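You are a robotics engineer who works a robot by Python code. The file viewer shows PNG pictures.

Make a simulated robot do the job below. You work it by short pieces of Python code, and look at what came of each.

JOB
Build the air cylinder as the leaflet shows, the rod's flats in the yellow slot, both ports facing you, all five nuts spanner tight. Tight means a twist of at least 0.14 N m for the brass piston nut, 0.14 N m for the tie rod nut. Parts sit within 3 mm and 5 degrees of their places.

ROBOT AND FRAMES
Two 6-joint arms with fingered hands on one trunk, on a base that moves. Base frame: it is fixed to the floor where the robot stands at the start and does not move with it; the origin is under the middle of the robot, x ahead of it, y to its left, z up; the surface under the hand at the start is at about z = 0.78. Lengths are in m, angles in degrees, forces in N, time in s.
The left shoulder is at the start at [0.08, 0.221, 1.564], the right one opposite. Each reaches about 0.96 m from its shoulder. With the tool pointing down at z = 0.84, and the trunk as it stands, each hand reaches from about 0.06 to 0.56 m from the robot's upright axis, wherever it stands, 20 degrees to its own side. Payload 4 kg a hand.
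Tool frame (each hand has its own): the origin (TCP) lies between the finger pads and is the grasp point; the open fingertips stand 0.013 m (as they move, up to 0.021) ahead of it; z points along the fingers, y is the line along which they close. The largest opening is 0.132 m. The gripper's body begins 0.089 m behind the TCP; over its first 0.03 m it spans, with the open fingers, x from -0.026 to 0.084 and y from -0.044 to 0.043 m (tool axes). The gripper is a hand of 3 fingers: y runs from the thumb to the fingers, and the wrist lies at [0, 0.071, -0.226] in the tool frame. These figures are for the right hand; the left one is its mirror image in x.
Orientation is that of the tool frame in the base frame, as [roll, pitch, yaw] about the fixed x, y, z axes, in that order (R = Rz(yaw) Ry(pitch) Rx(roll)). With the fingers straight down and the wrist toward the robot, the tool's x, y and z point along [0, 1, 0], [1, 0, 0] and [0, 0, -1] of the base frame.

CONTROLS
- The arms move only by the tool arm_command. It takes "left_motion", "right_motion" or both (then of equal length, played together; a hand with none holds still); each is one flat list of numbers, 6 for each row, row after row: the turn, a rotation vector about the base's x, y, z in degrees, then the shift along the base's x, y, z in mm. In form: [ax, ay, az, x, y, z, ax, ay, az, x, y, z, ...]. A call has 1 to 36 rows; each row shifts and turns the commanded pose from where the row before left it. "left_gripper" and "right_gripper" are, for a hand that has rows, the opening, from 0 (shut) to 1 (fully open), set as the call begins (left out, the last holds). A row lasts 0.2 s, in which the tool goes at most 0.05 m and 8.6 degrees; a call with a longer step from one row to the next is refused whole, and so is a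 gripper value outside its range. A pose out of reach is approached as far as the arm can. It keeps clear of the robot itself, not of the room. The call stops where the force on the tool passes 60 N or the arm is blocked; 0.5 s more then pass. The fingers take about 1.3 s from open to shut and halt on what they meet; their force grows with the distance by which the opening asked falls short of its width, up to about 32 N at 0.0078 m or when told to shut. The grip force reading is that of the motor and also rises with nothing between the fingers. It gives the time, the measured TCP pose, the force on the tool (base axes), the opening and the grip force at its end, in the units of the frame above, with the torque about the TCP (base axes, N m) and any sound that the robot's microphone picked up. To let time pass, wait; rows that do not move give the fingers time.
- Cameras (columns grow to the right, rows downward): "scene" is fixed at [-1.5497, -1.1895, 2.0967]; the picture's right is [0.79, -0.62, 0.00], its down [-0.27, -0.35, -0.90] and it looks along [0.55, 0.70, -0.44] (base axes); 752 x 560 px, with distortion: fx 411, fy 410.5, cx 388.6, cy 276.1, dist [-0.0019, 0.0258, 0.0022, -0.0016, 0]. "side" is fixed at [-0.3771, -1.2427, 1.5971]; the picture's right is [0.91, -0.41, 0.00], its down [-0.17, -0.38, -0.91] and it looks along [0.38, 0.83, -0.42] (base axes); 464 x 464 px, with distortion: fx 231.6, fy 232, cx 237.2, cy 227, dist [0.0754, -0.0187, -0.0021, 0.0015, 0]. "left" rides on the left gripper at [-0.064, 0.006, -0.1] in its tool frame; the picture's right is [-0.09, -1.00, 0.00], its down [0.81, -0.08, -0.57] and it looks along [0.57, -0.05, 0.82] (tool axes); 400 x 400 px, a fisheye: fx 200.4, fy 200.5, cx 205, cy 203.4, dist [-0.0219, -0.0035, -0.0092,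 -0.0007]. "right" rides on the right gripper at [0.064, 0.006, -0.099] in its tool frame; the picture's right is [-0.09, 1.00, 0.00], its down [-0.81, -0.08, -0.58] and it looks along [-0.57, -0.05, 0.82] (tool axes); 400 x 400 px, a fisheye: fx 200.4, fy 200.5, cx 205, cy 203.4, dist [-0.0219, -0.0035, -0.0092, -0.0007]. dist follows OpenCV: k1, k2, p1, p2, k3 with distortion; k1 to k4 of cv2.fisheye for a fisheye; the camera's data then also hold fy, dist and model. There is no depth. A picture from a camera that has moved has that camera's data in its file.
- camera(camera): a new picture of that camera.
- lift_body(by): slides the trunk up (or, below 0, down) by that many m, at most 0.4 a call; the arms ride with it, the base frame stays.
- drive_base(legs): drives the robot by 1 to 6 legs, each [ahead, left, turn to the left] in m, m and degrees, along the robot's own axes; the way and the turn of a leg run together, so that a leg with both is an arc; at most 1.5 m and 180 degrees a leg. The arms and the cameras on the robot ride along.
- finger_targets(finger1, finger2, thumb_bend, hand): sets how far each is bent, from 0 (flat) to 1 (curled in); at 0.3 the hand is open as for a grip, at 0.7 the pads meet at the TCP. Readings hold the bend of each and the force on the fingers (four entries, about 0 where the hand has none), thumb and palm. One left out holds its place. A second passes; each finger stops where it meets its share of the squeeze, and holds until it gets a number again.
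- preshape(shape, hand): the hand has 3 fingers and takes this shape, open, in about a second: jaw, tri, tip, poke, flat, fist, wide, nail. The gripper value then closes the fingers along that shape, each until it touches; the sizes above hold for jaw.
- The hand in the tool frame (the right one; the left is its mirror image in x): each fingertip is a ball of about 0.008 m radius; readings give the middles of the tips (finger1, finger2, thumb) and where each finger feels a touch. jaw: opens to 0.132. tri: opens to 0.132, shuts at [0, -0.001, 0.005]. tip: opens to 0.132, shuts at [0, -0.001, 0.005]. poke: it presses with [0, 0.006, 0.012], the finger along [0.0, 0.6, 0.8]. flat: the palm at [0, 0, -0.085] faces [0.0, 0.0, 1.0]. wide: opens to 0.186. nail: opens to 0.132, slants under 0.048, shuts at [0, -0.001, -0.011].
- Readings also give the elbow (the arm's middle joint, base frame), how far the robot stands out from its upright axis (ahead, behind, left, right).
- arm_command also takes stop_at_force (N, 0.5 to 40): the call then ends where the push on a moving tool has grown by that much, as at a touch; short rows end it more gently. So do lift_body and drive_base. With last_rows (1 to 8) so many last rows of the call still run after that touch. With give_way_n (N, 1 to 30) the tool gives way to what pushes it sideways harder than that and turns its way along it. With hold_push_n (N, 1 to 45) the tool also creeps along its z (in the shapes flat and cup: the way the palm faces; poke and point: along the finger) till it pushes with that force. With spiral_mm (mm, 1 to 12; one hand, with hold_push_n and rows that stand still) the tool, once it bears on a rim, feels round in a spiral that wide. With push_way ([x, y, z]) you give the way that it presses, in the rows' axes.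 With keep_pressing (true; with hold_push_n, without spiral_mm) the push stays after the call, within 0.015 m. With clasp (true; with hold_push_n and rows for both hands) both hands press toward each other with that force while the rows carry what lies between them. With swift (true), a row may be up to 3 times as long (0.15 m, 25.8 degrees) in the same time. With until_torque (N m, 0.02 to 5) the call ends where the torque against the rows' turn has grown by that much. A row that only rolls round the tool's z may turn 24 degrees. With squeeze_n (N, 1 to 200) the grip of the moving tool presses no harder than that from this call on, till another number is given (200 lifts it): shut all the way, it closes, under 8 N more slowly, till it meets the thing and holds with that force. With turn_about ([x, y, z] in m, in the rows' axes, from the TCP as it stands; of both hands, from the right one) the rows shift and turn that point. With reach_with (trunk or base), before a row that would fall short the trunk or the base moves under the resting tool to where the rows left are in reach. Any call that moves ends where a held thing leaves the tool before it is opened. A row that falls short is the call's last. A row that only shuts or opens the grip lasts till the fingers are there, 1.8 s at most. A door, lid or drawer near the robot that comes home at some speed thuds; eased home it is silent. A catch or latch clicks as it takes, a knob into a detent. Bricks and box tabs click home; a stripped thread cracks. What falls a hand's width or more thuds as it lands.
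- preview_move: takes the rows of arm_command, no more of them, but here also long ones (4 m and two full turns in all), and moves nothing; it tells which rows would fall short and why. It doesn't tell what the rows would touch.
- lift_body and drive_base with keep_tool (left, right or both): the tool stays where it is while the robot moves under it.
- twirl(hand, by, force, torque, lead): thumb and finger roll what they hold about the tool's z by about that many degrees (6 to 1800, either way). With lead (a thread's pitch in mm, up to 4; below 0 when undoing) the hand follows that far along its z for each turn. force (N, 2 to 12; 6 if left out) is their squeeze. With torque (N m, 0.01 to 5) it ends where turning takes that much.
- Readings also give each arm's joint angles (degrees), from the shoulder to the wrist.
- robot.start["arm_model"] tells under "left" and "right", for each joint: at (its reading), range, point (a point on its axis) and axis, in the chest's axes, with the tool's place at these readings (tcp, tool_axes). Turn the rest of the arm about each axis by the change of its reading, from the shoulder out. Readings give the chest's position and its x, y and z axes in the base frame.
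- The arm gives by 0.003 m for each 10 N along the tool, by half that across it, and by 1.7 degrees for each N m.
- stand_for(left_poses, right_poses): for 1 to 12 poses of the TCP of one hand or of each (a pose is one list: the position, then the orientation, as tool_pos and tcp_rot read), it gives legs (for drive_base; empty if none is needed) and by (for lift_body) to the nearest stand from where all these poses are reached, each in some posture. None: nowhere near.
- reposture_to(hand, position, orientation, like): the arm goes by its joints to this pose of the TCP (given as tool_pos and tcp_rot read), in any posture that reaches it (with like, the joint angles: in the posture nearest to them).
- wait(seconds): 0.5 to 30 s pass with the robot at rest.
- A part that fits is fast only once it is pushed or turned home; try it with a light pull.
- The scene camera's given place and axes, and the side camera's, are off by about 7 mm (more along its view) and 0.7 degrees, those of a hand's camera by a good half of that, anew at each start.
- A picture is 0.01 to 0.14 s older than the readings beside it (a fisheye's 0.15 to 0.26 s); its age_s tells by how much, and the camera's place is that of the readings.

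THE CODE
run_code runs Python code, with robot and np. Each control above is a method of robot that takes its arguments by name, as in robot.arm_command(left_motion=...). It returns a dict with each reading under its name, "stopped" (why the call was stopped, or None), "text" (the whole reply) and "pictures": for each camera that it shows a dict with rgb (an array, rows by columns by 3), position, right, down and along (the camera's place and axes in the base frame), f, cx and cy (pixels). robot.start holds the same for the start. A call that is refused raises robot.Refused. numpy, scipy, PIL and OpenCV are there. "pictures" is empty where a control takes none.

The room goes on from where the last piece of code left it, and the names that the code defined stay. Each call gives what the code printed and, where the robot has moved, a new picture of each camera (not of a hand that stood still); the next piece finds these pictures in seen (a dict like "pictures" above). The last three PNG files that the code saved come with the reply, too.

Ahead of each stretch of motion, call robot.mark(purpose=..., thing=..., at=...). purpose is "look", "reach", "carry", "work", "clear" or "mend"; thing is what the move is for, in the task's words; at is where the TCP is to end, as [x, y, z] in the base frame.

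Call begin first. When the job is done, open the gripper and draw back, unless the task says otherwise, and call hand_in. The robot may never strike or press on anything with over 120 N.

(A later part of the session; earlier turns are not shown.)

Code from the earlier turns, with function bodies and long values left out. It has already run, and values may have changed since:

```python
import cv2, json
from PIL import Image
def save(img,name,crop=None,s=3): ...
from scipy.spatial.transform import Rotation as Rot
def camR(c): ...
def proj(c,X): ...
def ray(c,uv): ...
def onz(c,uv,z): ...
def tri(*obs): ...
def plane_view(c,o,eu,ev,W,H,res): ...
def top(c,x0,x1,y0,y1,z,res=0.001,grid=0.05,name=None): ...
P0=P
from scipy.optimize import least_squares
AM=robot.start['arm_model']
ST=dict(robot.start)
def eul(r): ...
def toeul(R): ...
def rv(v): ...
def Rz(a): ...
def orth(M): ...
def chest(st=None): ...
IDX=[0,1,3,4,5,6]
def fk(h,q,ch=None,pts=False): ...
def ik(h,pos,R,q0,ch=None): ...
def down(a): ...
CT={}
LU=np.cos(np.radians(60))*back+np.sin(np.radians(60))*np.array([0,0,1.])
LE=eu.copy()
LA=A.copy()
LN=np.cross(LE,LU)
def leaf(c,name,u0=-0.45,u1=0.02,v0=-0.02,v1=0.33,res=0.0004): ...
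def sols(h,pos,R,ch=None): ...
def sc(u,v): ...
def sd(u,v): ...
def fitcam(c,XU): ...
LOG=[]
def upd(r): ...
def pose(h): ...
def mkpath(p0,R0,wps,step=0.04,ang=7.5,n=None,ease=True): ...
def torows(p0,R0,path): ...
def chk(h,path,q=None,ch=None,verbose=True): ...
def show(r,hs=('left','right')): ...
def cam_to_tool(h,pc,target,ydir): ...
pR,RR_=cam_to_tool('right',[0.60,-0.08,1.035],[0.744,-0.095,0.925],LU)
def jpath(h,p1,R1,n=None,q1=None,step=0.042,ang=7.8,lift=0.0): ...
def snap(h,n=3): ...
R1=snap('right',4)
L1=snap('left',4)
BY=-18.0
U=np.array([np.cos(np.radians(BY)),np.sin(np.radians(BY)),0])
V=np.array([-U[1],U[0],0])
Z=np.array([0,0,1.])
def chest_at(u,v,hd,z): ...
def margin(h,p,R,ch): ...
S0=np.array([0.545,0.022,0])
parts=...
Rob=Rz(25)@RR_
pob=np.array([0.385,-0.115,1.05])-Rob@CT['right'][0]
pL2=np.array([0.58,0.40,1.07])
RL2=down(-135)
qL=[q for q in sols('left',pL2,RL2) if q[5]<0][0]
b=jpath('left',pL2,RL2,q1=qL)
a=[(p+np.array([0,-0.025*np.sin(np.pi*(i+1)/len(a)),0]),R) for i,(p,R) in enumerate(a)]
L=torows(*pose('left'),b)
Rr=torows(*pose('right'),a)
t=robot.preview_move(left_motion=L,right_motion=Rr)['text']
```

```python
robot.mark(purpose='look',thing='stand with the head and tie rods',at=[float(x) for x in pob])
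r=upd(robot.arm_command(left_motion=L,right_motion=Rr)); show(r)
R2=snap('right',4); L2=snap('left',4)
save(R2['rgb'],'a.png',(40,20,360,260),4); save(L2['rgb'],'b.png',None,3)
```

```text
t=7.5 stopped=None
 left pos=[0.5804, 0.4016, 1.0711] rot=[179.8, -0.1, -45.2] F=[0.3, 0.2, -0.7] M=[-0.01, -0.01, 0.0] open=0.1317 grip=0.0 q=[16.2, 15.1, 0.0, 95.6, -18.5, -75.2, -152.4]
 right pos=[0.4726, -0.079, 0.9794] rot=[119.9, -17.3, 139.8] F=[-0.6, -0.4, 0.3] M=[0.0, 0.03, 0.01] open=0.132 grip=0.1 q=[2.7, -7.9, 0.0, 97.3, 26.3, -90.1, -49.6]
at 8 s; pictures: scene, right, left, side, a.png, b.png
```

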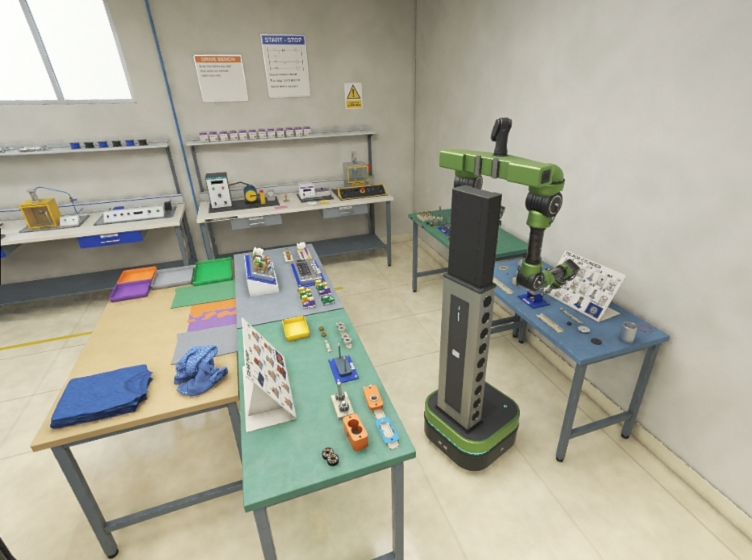

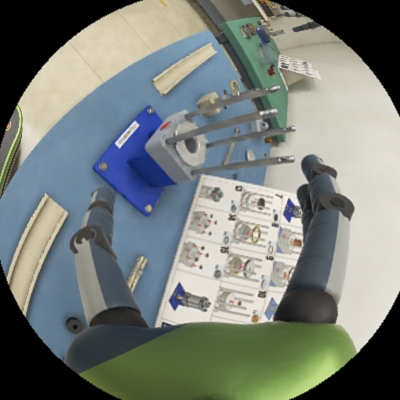

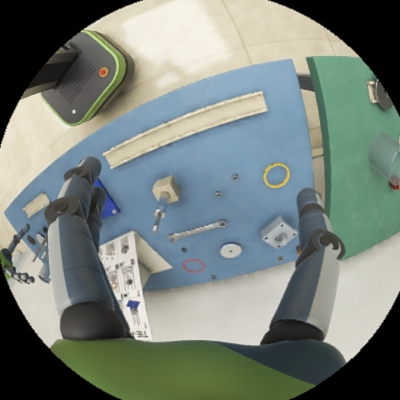

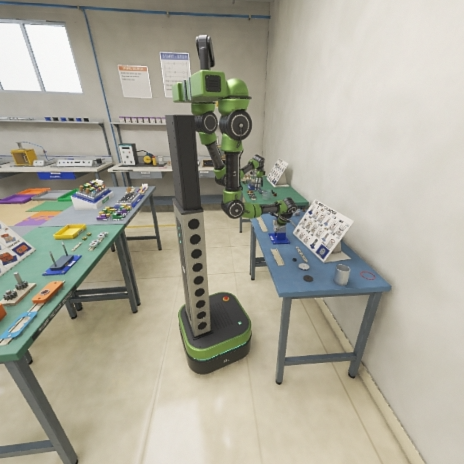

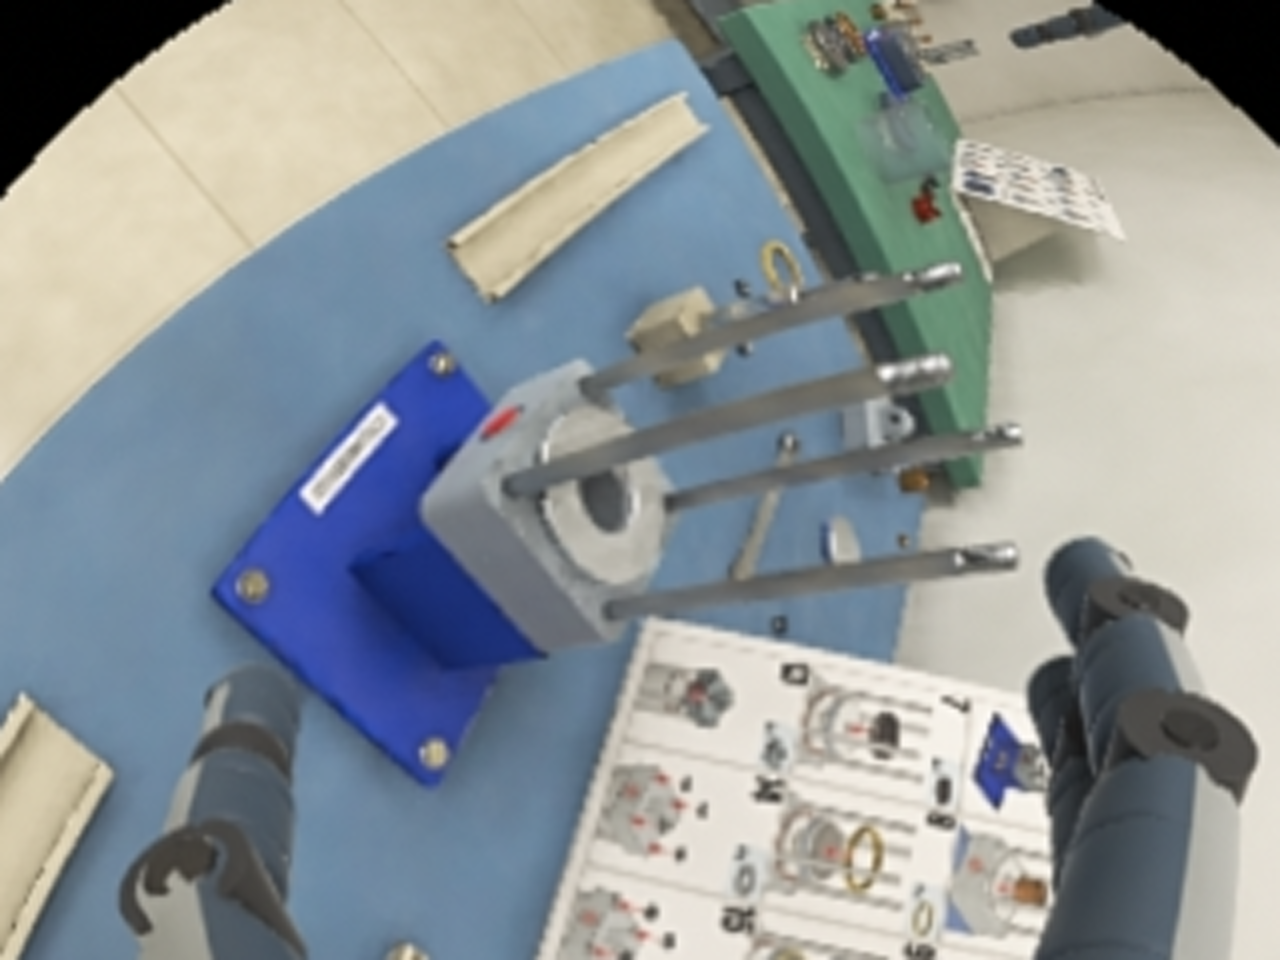

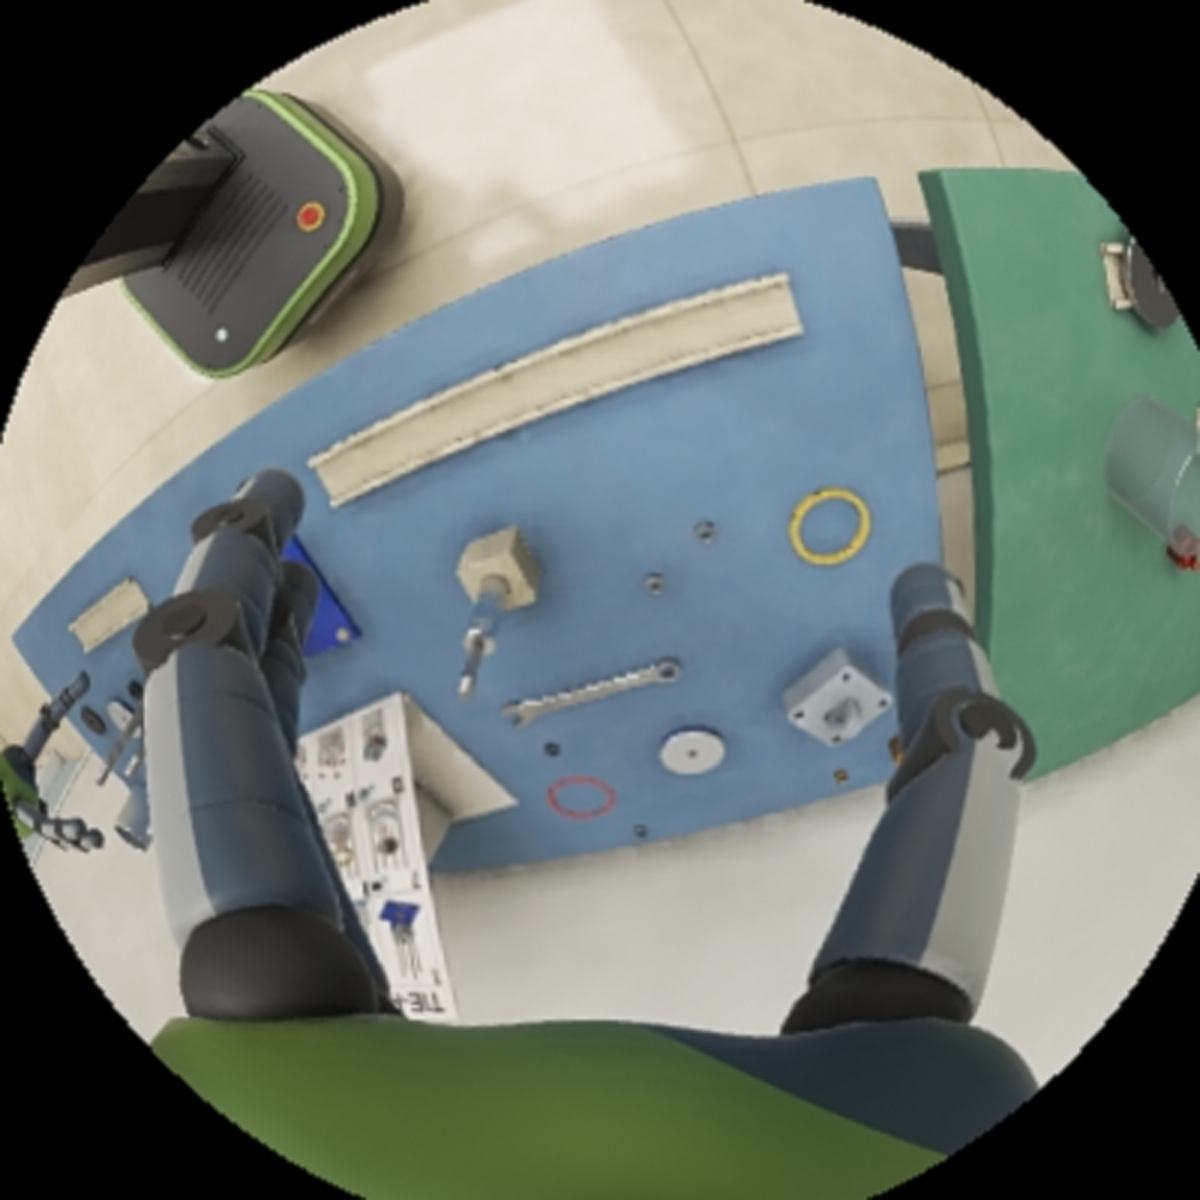

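```python
def px(u,v,x0,y0,s): return (x0+(u+.5)/s-.5,y0+(v+.5)/s-.5)
class View:
    "upright pinhole view of camera c aimed at target; res m per px at the target"
    def __init__(s,c,target,res=0.0002,W=1000,H=1000,up=(0,0,1)):
        s.c=c; s.o=np.array(target,float); a=s.o-c['position']; s.d=np.linalg.norm(a); s.a=a/s.d
        r=np.cross(s.a,up); s.r=r/np.linalg.norm(r); s.dn=np.cross(s.a,s.r); s.res=res; s.W=W; s.H=H
        s.org=s.o-s.r*res*W/2-s.dn*res*H/2
        s.im=plane_view(c,s.org,s.r,s.dn,W,H,res).copy()
    def p(s,X):
        X=np.asarray(X,float)-s.c['position']; k=s.d/(X@s.a)
        return np.stack([(X@s.r)*k/s.res+s.W/2,(X@s.dn)*k/s.res+s.H/2],-1)
    def uv(s,u,v): return proj(s.c,s.org+u*s.res*s.r+v*s.res*s.dn)
    def line(s,X,col=(0,255,0),dots=False):
        q=s.p(X)
        if dots:
            for t in q: cv2.circle(s.im,(int(round(t[0]*8)),int(round(t[1]*8))),10,col,-1,cv2.LINE_AA,3)
        else: cv2.polylines(s.im,[np.round(q*8).astype(np.int32)],False,col,1,cv2.LINE_AA,3)
    def circ(s,c,r,col=(0,255,0),n=48,dots=True,R=None):
        t=np.linspace(0,2*np.pi,n+1); X=np.stack([r*np.cos(t),r*np.sin(t),0*t],1)
        if R is not None: X=X@R.T
        s.line(np.array(c)+X,col,dots)
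    def dot(s,X,col=(255,0,0)): s.line(np.atleast_2d(X),col,True)
    def save(s,n): Image.fromarray(s.im).save(n)
q4=lambda u,v:px(u,v,40,20,4)
obs={'sNL':q4(441,364),'sNR':q4(251,585),'sFR':q4(433,753),'bNL':q4(592,387),'bNR':q4(515,487),'bFL':q4(669,503),'bFR':q4(614,608),'tNL':q4(957,271),'tNR':q4(943,367),'tFL':q4(1018,433),'tFR':q4(1012,554)}
SG={'NL':(-1,1),'NR':(-1,-1),'FL':(1,1),'FR':(1,-1)}
def mod(p):
    x,y,yaw,tg,zh,zt,a,b=p; R=Rz(yaw); o=np.array([x,y,0]); M={}
    for k,(i,j) in SG.items():
        M['s'+k]=o+R@[i*a,j*b,0.788]; M['b'+k]=o+R@[i*tg/2,j*tg/2,zh]; M['t'+k]=o+R@[i*tg/2,j*tg/2,zt]
    return M
s=least_squares(lambda p:np.concatenate([proj(R2,mod(p)[k])-np.array(v) for k,v in obs.items()]),[.545,.02,-15,.0565,.88,1.0,.05,.06]); print(s.x,np.round(s.fun,2))
v=View(R2,[s.x[0],s.x[1],0.9],0.0002,1000,1200); v.save('a.png')
v=View(L2,[0.66,0.226,0.87],0.0002,600,900); v.save('b.png')
leaf(R2,'c.png',-0.43,-0.05,-0.01,0.28,0.0003);
```

```text
[  0.5431   0.0275 -18.6843   0.0556   0.8815   1.0116   0.051    0.0685] [-0.08  0.31  0.12  0.09  0.2   0.33 -0.76 -0.21  0.15 -0.43  0.22 -0.09  0.16  0.29  0.05  0.27  0.45 -0.35 -0.42  0.18 -0.24 -0.11]
at 8 s; pictures: a.png, b.png, c.png
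```

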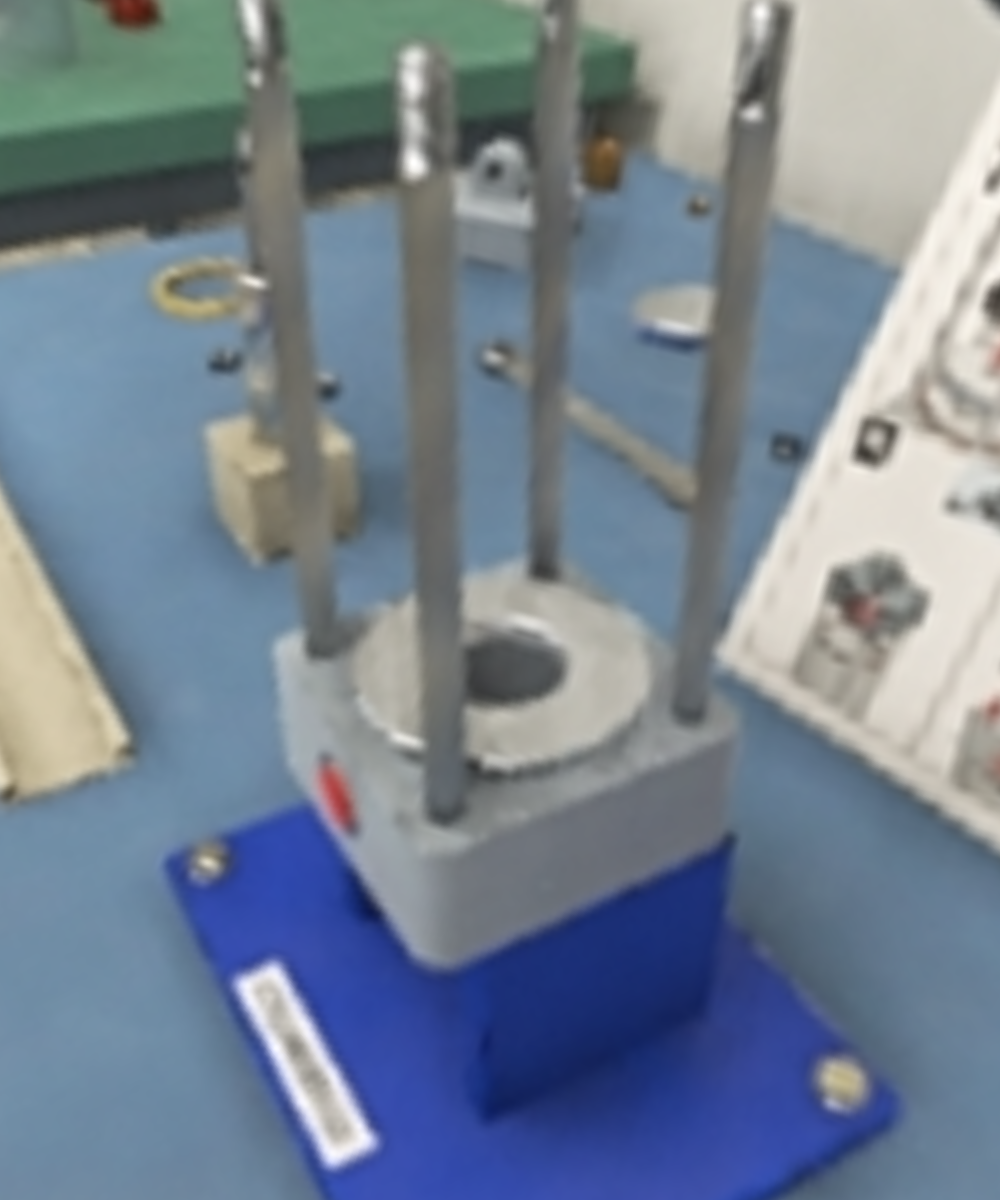

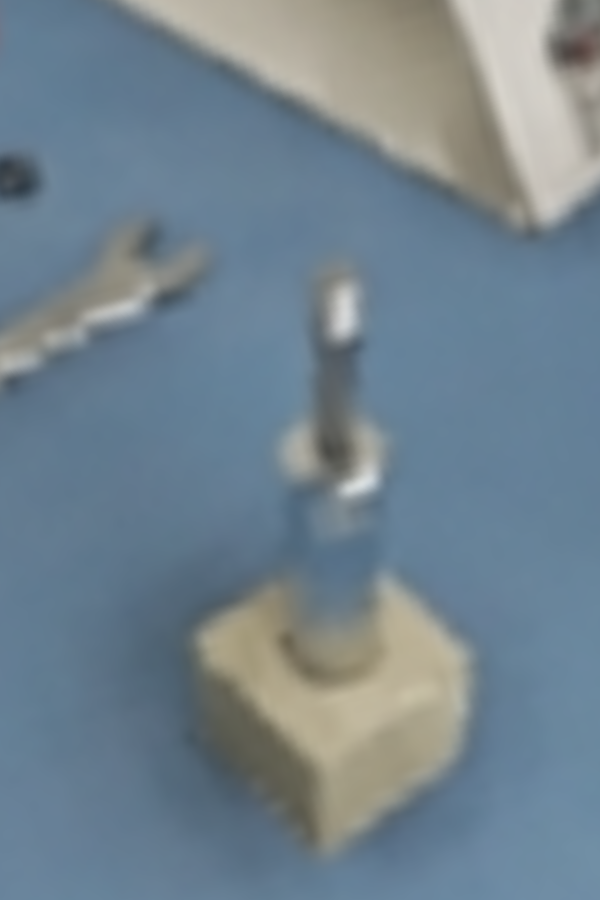

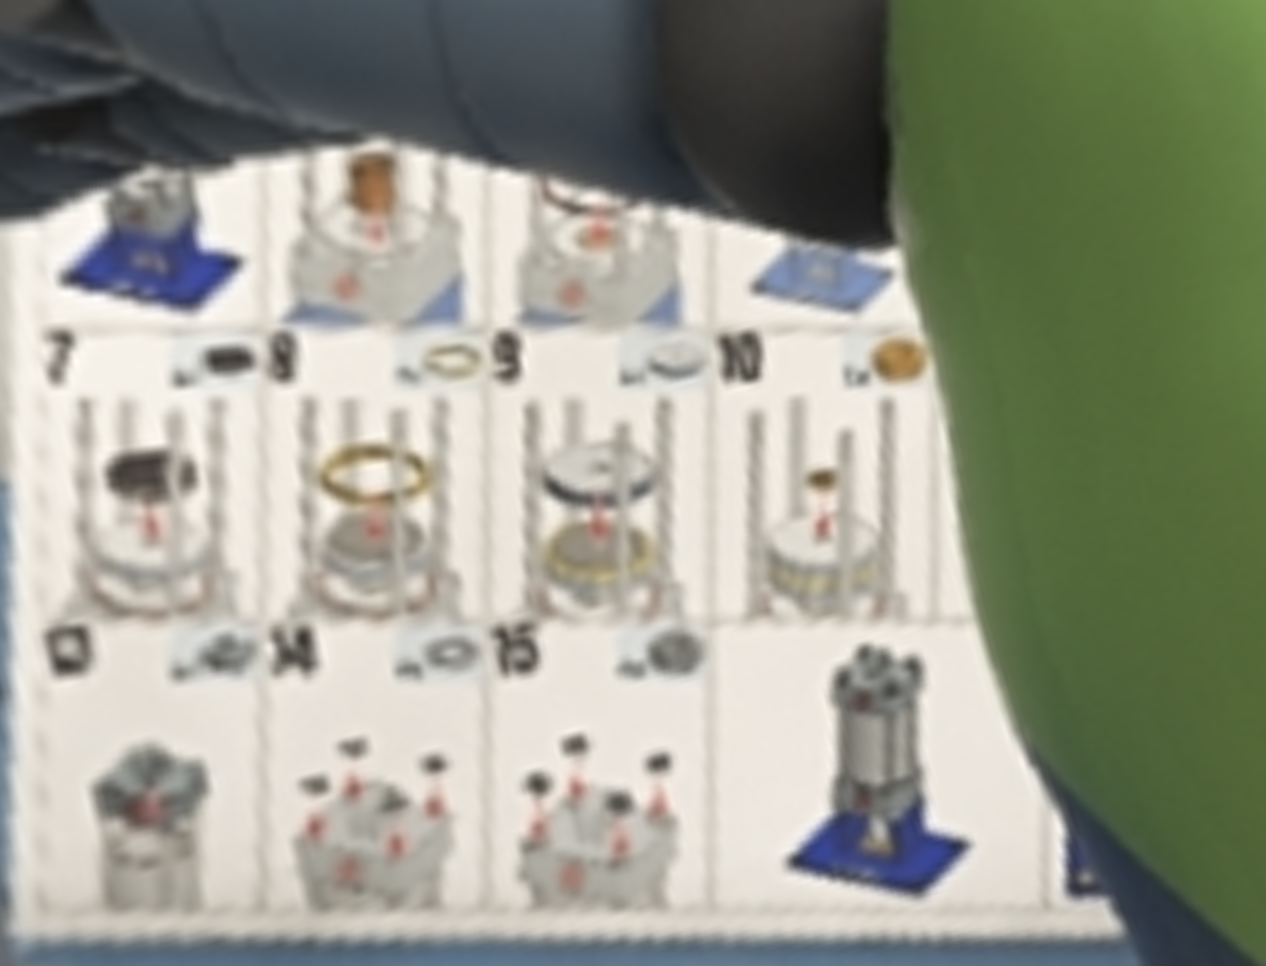

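```python
BY=-18.7; U=np.array([np.cos(np.radians(BY)),np.sin(np.radians(BY)),0]); V=np.array([-U[1],U[0],0])
S0=np.array([0.5435,0.028,0]); ZT=0.78; ZHEAD=0.880; ZROD=1.012
def uv(p): p=np.asarray(p); return np.array([p@U,p@V,p[2]])
def W(u,v,z): return u*U+v*V+z*Z
def dn(a): return down(a+BY)
def seg(a,b,r,n):
    return [np.r_[np.array(a)+(np.array(b)-np.array(a))*t,r] for t in np.linspace(0,1,n)]
def handballs(h,op=None):
    m=1 if h=='right' else -1
    y=(ST[h+'_opening'] if op is None else op)/2+0.008; B=[]
    for x,s in [(0.012,1),(-0.012,1),(0,-1)]:
        B+=seg([x,s*y,0.009],[x,s*max(y,0.03),-0.035],0.009,5)+seg([x,s*max(y,0.03),-0.035],[x,s*0.034,-0.085],0.011,5)
    for x in(-0.013,0.013):
        for yy in(-0.03,0,0.03):
            B+=seg([x,yy,-0.102],[x,yy,-0.13],0.016,2)
    B+=seg([m*0.035,0.006,-0.115],[m*0.064,0.006,-0.112],0.022,3)
    B+=seg([0,0,-0.145],[0,0.071,-0.226],0.048,5)+[np.r_[0,0.071,-0.226,0.062]]
    return np.array(B)
def sdbox(X,c,R,hs):
    d=np.abs((X-c)@R)-hs; return np.linalg.norm(np.maximum(d,0),axis=1)+np.minimum(d.max(1),0)
def sdcyl(X,c,r,z0,z1):
    d=np.stack([np.hypot(X[:,0]-c[0],X[:,1]-c[1])-r,np.abs(X[:,2]-(z0+z1)/2)-(z1-z0)/2],1); return np.linalg.norm(np.maximum(d,0),axis=1)+np.minimum(d.max(1),0)
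OBST={'table':lambda X:sdbox(X,W(0.67,0.2,0.76),Rz(BY),np.array([0.295,0.57,0.02])),
'wall':lambda X:0.972-X@U,
'green':lambda X:sdbox(X,W(0.67,1.3,0.80),Rz(BY),np.array([0.30,0.5,0.04])),
'leaflet':lambda X:sdbox(X,LA-0.21*LE+0.149*LU,np.stack([LE,LU,LN],1),np.array([0.21,0.15,0.002])),
'cage':lambda X:sdbox(X,S0+0.897*Z,Rz(BY),np.array([0.038,0.038,0.117])),
'rod':lambda X:np.minimum(sdcyl(X,[0.659,0.226],0.011,0.78,0.94),sdcyl(X,[0.659,0.226],0.03,0.78,0.82)),
'barrel':lambda X:sdcyl(X,[0.565,-0.528],0.035,0.78,0.872),
'cap':lambda X:sdcyl(X,[0.94,0.365],0.05,0.78,0.84)}
def clear(h,path,op=None,skip=(),q=None,ch=None,extra=None,verbose=True):
    B=handballs(h,op); res={}
    if extra is not None: B=np.vstack([B,extra])
    q=np.array(ST[h+'_joint angles'] if q is None else q,float); worst=0; mj=0; mm=999
    rg=np.array(AM[h]['range'])[IDX]
    for i,(p,R) in enumerate(path):
        q2,e=ik(h,p,R,q,ch); worst=max(worst,e); mj=max(mj,np.abs(q2-q).max()); q=q2
        mm=min(mm,np.minimum(q[IDX]-rg[:,0],rg[:,1]-q[IDX]).min())
        PP=fk(h,q,ch,True)[2]; F=np.array(seg(PP[3],PP[5],0.055,8))
        X=np.vstack([B[:,:3]@R.T+p,F[:,:3]]); r=np.r_[B[:,3],F[:,3]]
        for k,f in OBST.items():
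            if k in skip: continue
            d=(f(X)-r).min()
            if k not in res or d<res[k][0]: res[k]=(round(float(d),3),i)
    if verbose: print(h,len(path),'rows; ikerr %.1f jump %.0f margin %.0f'%(worst,mj,mm),np.round(q).astype(int),{k:v for k,v in res.items() if v[0]<0.06})
    return res,q
pR3=np.array([0.56,-0.43,1.07]); RR3=down(125)
qR=[q for q in sols('right',pR3,RR3) if q[5]<0][0]; print(qR)
a=jpath('right',pR3,RR3,q1=qR); clear('right',a); print(np.array([p for p,R in a]))
a_=mkpath(*pose('right'),[(pR3,RR3)]); clear('right',a_)
# wall: foot of the wall shadow / bench back edge
for u_,v_ in [(440,872),(640,855),(880,786)]: print(uv(onz(L2,px(u_,v_,0,0,3),0.78)))
```

```text
[  18.9236   14.8893    0.       95.4421  -22.8726  -77.3244 -145.5644]
right 15 rows; ikerr 0.0 jump 6 margin 26 [  19   15    0   95  -23  -77 -146] {'cage': (0.051, 0)}
[[ 0.4848 -0.0915  0.9833]
 [ 0.4961 -0.1054  0.9868]
 [ 0.5065 -0.1207  0.9899]
 [ 0.5159 -0.1375  0.9927]
 [ 0.5246 -0.1561  0.9955]
 [ 0.5325 -0.1764  0.9983]
 [ 0.5395 -0.1985  1.0015]
 [ 0.5457 -0.2223  1.0052]
 [ 0.551  -0.248   1.0098]
 [ 0.5554 -0.2753  1.0155]
 [ 0.5587 -0.3041  1.0226]
 [ 0.5609 -0.3342  1.0314]
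 [ 0.5619 -0.3655  1.0421]
 [ 0.5616 -0.3975  1.0549]
 [ 0.56   -0.43    1.07  ]]
right 14 rows; ikerr 0.0 jump 7 margin 11 [  19   15    0   95  -23  -77 -146] {}
[0.9281 0.1174 0.78  ]
[0.9614 0.3874 0.78  ]
[0.9488 0.6829 0.78  ]
at 8 s; pictures: none, as the robot has not moved
```

```python
OBST['wall']=lambda X:0.962-X@U
def go(h,path,grip=None,quiet=False,**kw):
    rows=torows(*pose(h),path)
    if not kw:
        t=robot.preview_move(**{h+'_motion':rows})['text']
        if not t.startswith('every'): print('NOT MOVED:',t); return None
    a={h+'_motion':rows}
    if grip is not None: a[h+'_gripper']=float(grip)
    r=upd(robot.arm_command(**a,**kw))
    if not quiet: show(r,(h,)); 
    if r.get('stopped') or 'sound' in r['text'] or 'heard' in r['text']: print([l for l in r['text'].split('\n') if not l.startswith(('left_','right_','chest','stands','trunk','robot x'))])
    return r
def mark(p,t,at): robot.mark(purpose=p,thing=t,at=[round(float(x),4) for x in at])
tgt=W(0.22,0.20,0); leg=Rz(-BY/2)@tgt/np.sinc(BY/360)
mark('reach','O-ring',[0.745,-0.546,0.79])
r=go('right',a_,grip=0.70)
if r:
    mark('reach','bush',[1.07,0.388,0.81])
    r=upd(robot.drive_base(legs=[[float(leg[0]),float(leg[1]),BY]])); show(r); print(ST['robot x, y, heading'],tgt,ST['chest position'],ST['right_fingertips'])
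```

```text
t=11.0 stopped=None
 right pos=[0.5609, -0.4314, 1.07] rot=[-179.9, -0.7, -144.7] F=[0.5, 1.6, 0.5] M=[-0.01, 0.04, 0.02] open=0.0913 grip=0.1 q=[19.1, 14.6, 0.0, 96.2, -23.1, -77.7, -146.3]
t=13.7 stopped=None
 left pos=[0.9521, 0.3092, 1.0709] rot=[179.9, 0.0, -63.8] F=[0.5, -0.3, 0.5] M=[-0.04, -0.02, -0.02] open=0.1317 grip=0.0 q=[16.1, 14.9, 0.0, 95.9, -18.5, -75.3, -152.3]
 right pos=[0.6656, -0.4695, 1.0707] rot=[-179.9, -0.7, -163.7] F=[0.1, -0.2, 0.0] M=[-0.03, 0.03, 0.04] open=0.0913 grip=0.1 q=[19.0, 14.6, 0.0, 96.2, -23.1, -77.7, -146.2]
[0.2744, 0.1181, -18.8] [0.2725 0.1189 0.    ] [0.2783, 0.1159, 1.5641] [[0.0114, 0.0539, 0.0053], [-0.0115, 0.0535, 0.0055], [-0.0002, -0.0548, 0.0043]]
at 14 s; pictures: scene, right, left, side
```

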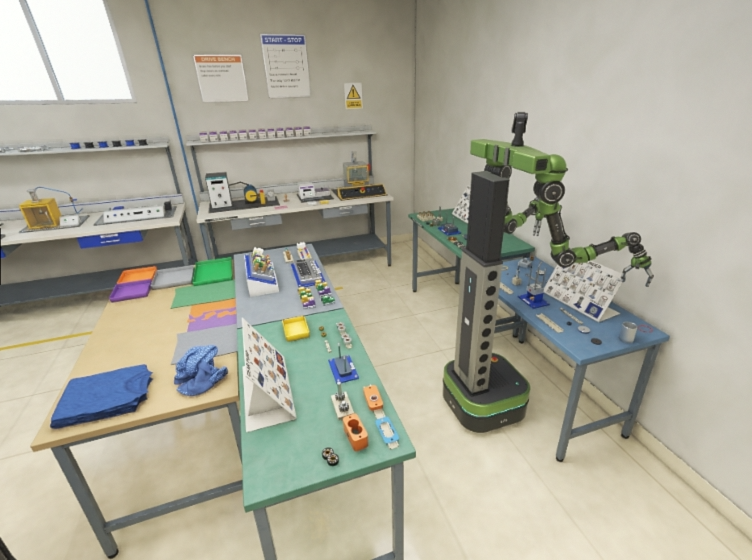

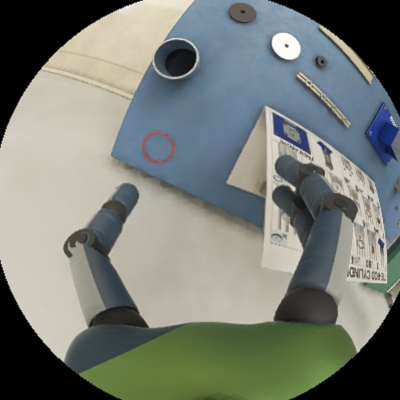

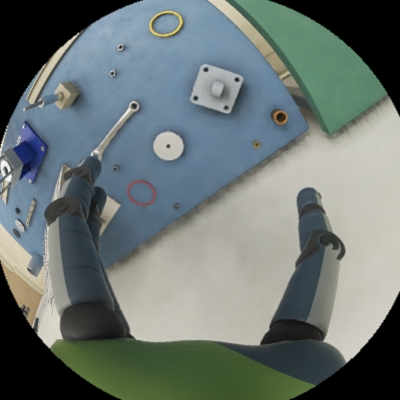

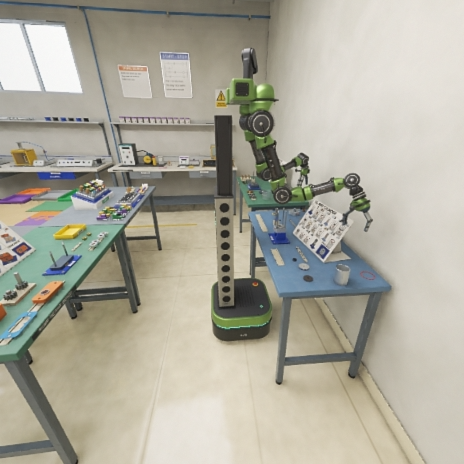

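```python
R3=snap('right',3); L3=snap('left',3)
cp,cR=chest()
for h in ['left','right']:
    p,R=pose(h)
    for dz in [-0.08,-0.15]:
        clear(h,[(p+dz*Z,R)],ch=(cp+dz*Z,cR))
ch=(cp-0.15*Z,cR)
for a in (-125,-135,-145): clear('left',[(np.array([1.072,0.388,0.812]),dn(a))],op=0.05,ch=ch)
for a in (125,135,120): clear('right',[(np.array([0.745,-0.546,0.793]),dn(a))],op=0.09,ch=ch)
for a in (-135,-145): clear('left',[(np.array([1.075,0.313,0.793]),dn(a))],op=0.03,ch=ch)
top(L3,0.7,1.15,0.0,0.55,0.785,0.00045,0.05,'a.png')
top(R3,0.35,0.85,-0.65,-0.1,0.785,0.00045,0.05,'b.png');
```

```text
left 1 rows; ikerr 0.0 jump 1 margin 20 [  16   15    0   95  -19  -75 -152] {}
left 1 rows; ikerr 0.0 jump 1 margin 20 [  16   15    0   95  -19  -75 -152] {}
right 1 rows; ikerr 0.0 jump 1 margin 26 [  19   15    0   96  -24  -78 -146] {'leaflet': (0.058, 0)}
right 1 rows; ikerr 0.0 jump 1 margin 26 [  19   15    0   96  -24  -78 -146] {'leaflet': (0.04, 0)}
left 1 rows; ikerr 0.0 jump 61 margin 33 [  23   41    0   35  -29  -45 -133] {'table': (0.014, 0), 'wall': (0.023, 0), 'green': (0.051, 0), 'cap': (0.039, 0)}
left 1 rows; ikerr 0.0 jump 57 margin 24 [  24   39    0   39  -20  -42 -148] {'table': (0.014, 0), 'wall': (0.023, 0), 'green': (0.055, 0), 'cap': (0.038, 0)}
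left 1 rows; ikerr 0.0 jump 55 margin 7 [  25   38    0   41  -10  -39 -165] {'table': (0.014, 0), 'wall': (0.023, 0), 'green': (0.059, 0), 'cap': (0.04, 0)}
right 1 rows; ikerr 0.0 jump 55 margin 40 [  20   36    0   42  -30  -47 -130] {'table': (-0.005, 0), 'wall': (0.033, 0), 'leaflet': (0.034, 0)}
right 1 rows; ikerr 0.0 jump 52 margin 27 [  21   34    0   45  -22  -43 -145] {'table': (-0.005, 0), 'wall': (0.033, 0), 'leaflet': (0.043, 0)}
right 1 rows; ikerr 0.0 jump 57 margin 38 [  20   37    0   40  -34  -49 -123] {'table': (-0.005, 0), 'wall': (0.033, 0), 'leaflet': (0.03, 0)}
left 1 rows; ikerr 0.0 jump 66 margin 28 [  17   42    0   30  -29  -39 -135] {'table': (-0.005, 0), 'wall': (-0.004, 0), 'cap': (0.055, 0)}
left 1 rows; ikerr 0.0 jump 62 margin 20 [  18   40    0   33  -18  -36 -152] {'table': (-0.005, 0), 'wall': (-0.004, 0), 'cap': (0.052, 0)}
at 14 s; pictures: a.png, b.png
```

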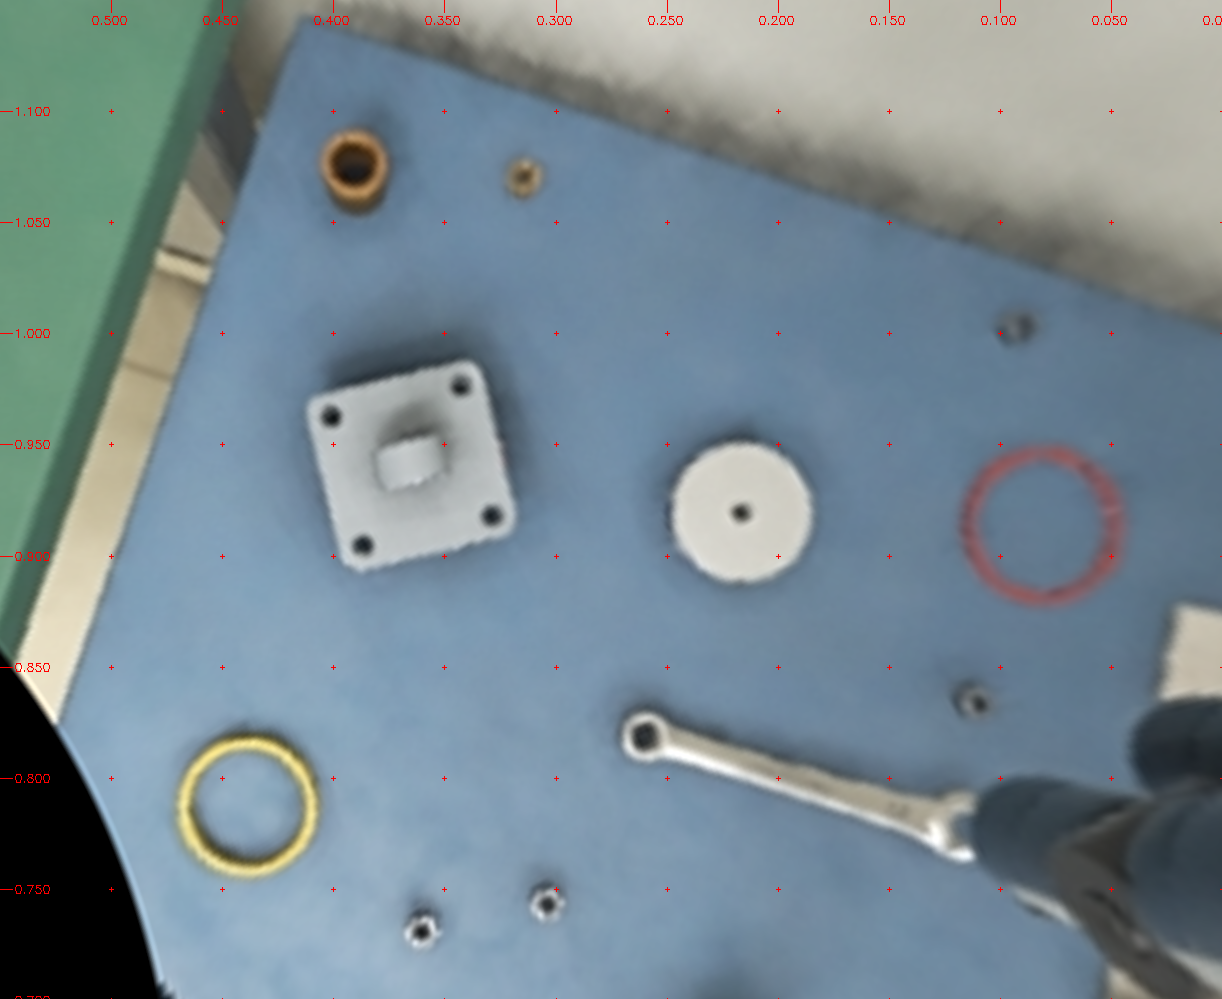

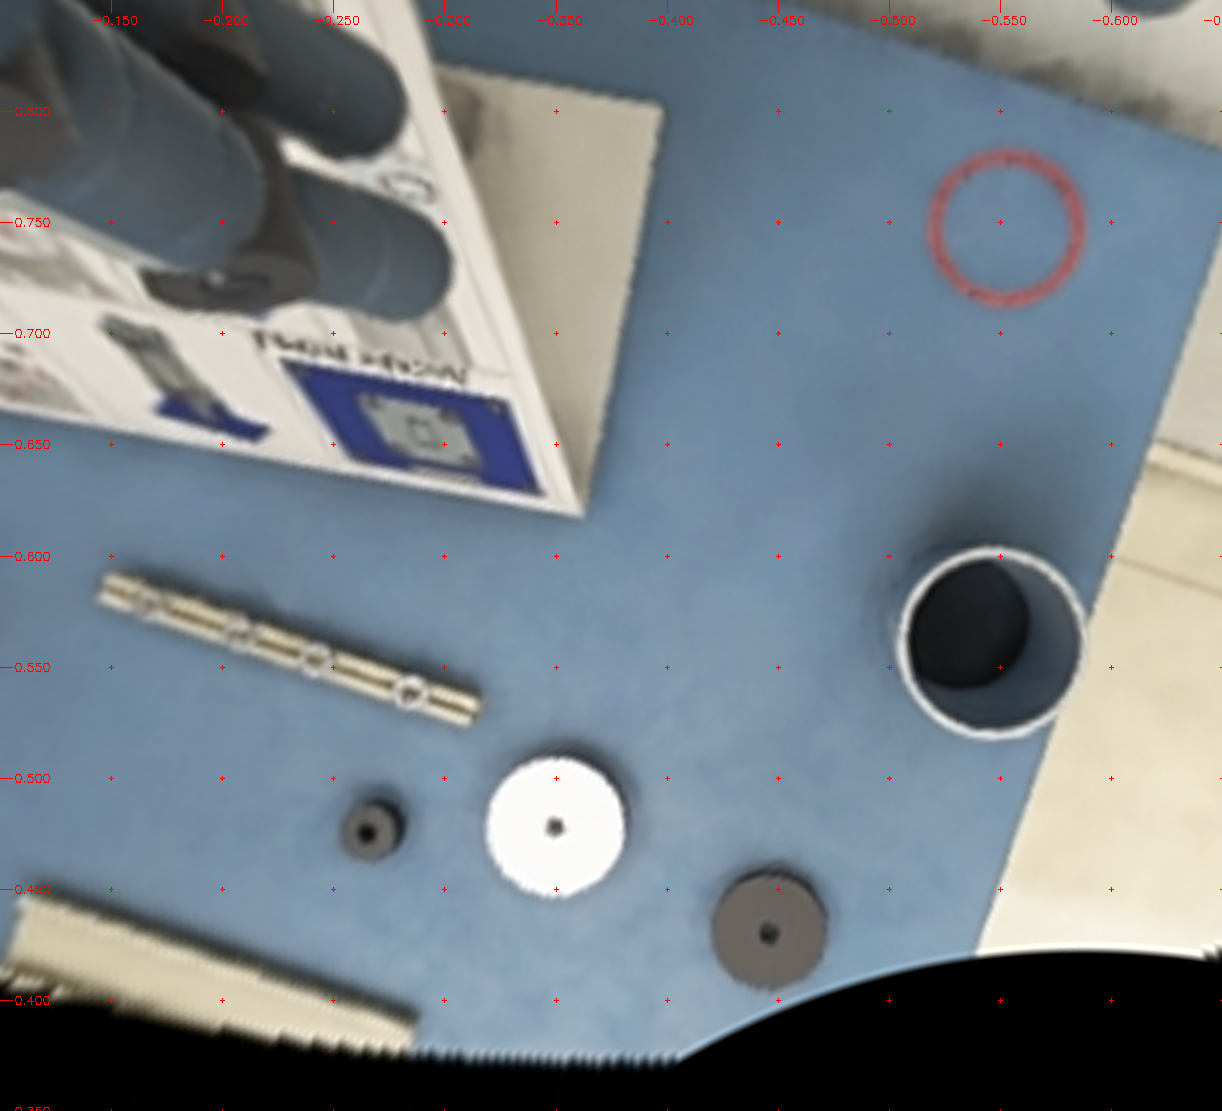

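```python
mark('reach','bush',[1.07,0.388,0.81])
r=upd(robot.lift_body(by=-0.15)); show(r); print(ST['chest position'])
R4=snap('right',3); L4=snap('left',3)
for c in LOG:
    p,R=c['tool']; print(c['hand'],R.T@(c['position']-p),np.degrees(Rot.from_matrix(R.T@camR(c)@CT[c['hand']][1].T).as_rotvec()))
top(L4,0.7,1.15,0.0,0.55,0.785,0.00045,0.05,'a.png')
top(R4,0.35,0.85,-0.65,-0.1,0.785,0.00045,0.05,'b.png');
```

```text
t=16.1 stopped=None
 left pos=[0.9508, 0.3097, 0.9211] rot=[180.0, 0.0, -63.8] F=[0.5, -0.2, 0.0] M=[0.01, 0.02, 0.01] open=0.1317 grip=0.0 q=[16.1, 15.0, 0.0, 95.9, -18.5, -75.3, -152.3]
 right pos=[0.6647, -0.47, 0.9207] rot=[-179.9, -0.6, -163.7] F=[-0.9, 0.2, -1.0] M=[0.0, 0.0, 0.0] open=0.0913 grip=0.1 q=[19.0, 14.6, 0.0, 96.2, -23.1, -77.7, -146.1]
[0.2759, 0.1159, 1.4137]
left [-0.0653  0.004  -0.0987] [0. 0. 0.]
right [ 0.0657  0.0069 -0.1002] [0. 0. 0.]
right [ 0.0663  0.0079 -0.1005] [0.0694 0.0185 0.0175]
left [-0.0657  0.0058 -0.0993] [ 0.2055  0.1307 -0.0351]
right [ 0.0657  0.0061 -0.0991] [ 0.0004 -0.0162 -0.0556]
left [-0.0647  0.0064 -0.0985] [0.2154 0.0019 0.024 ]
right [ 0.0628  0.0052 -0.0997] [-0.1122 -0.0437 -0.1155]
left [-0.0655  0.0058 -0.0986] [0.19   0.0535 0.2352]
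right [ 0.0644  0.0063 -0.1001] [-0.0746 -0.0277 -0.1853]
left [-0.0647  0.0058 -0.0995] [0.1466 0.1335 0.2548]
at 16 s; pictures: scene, right, left, side, a.png, b.png
```

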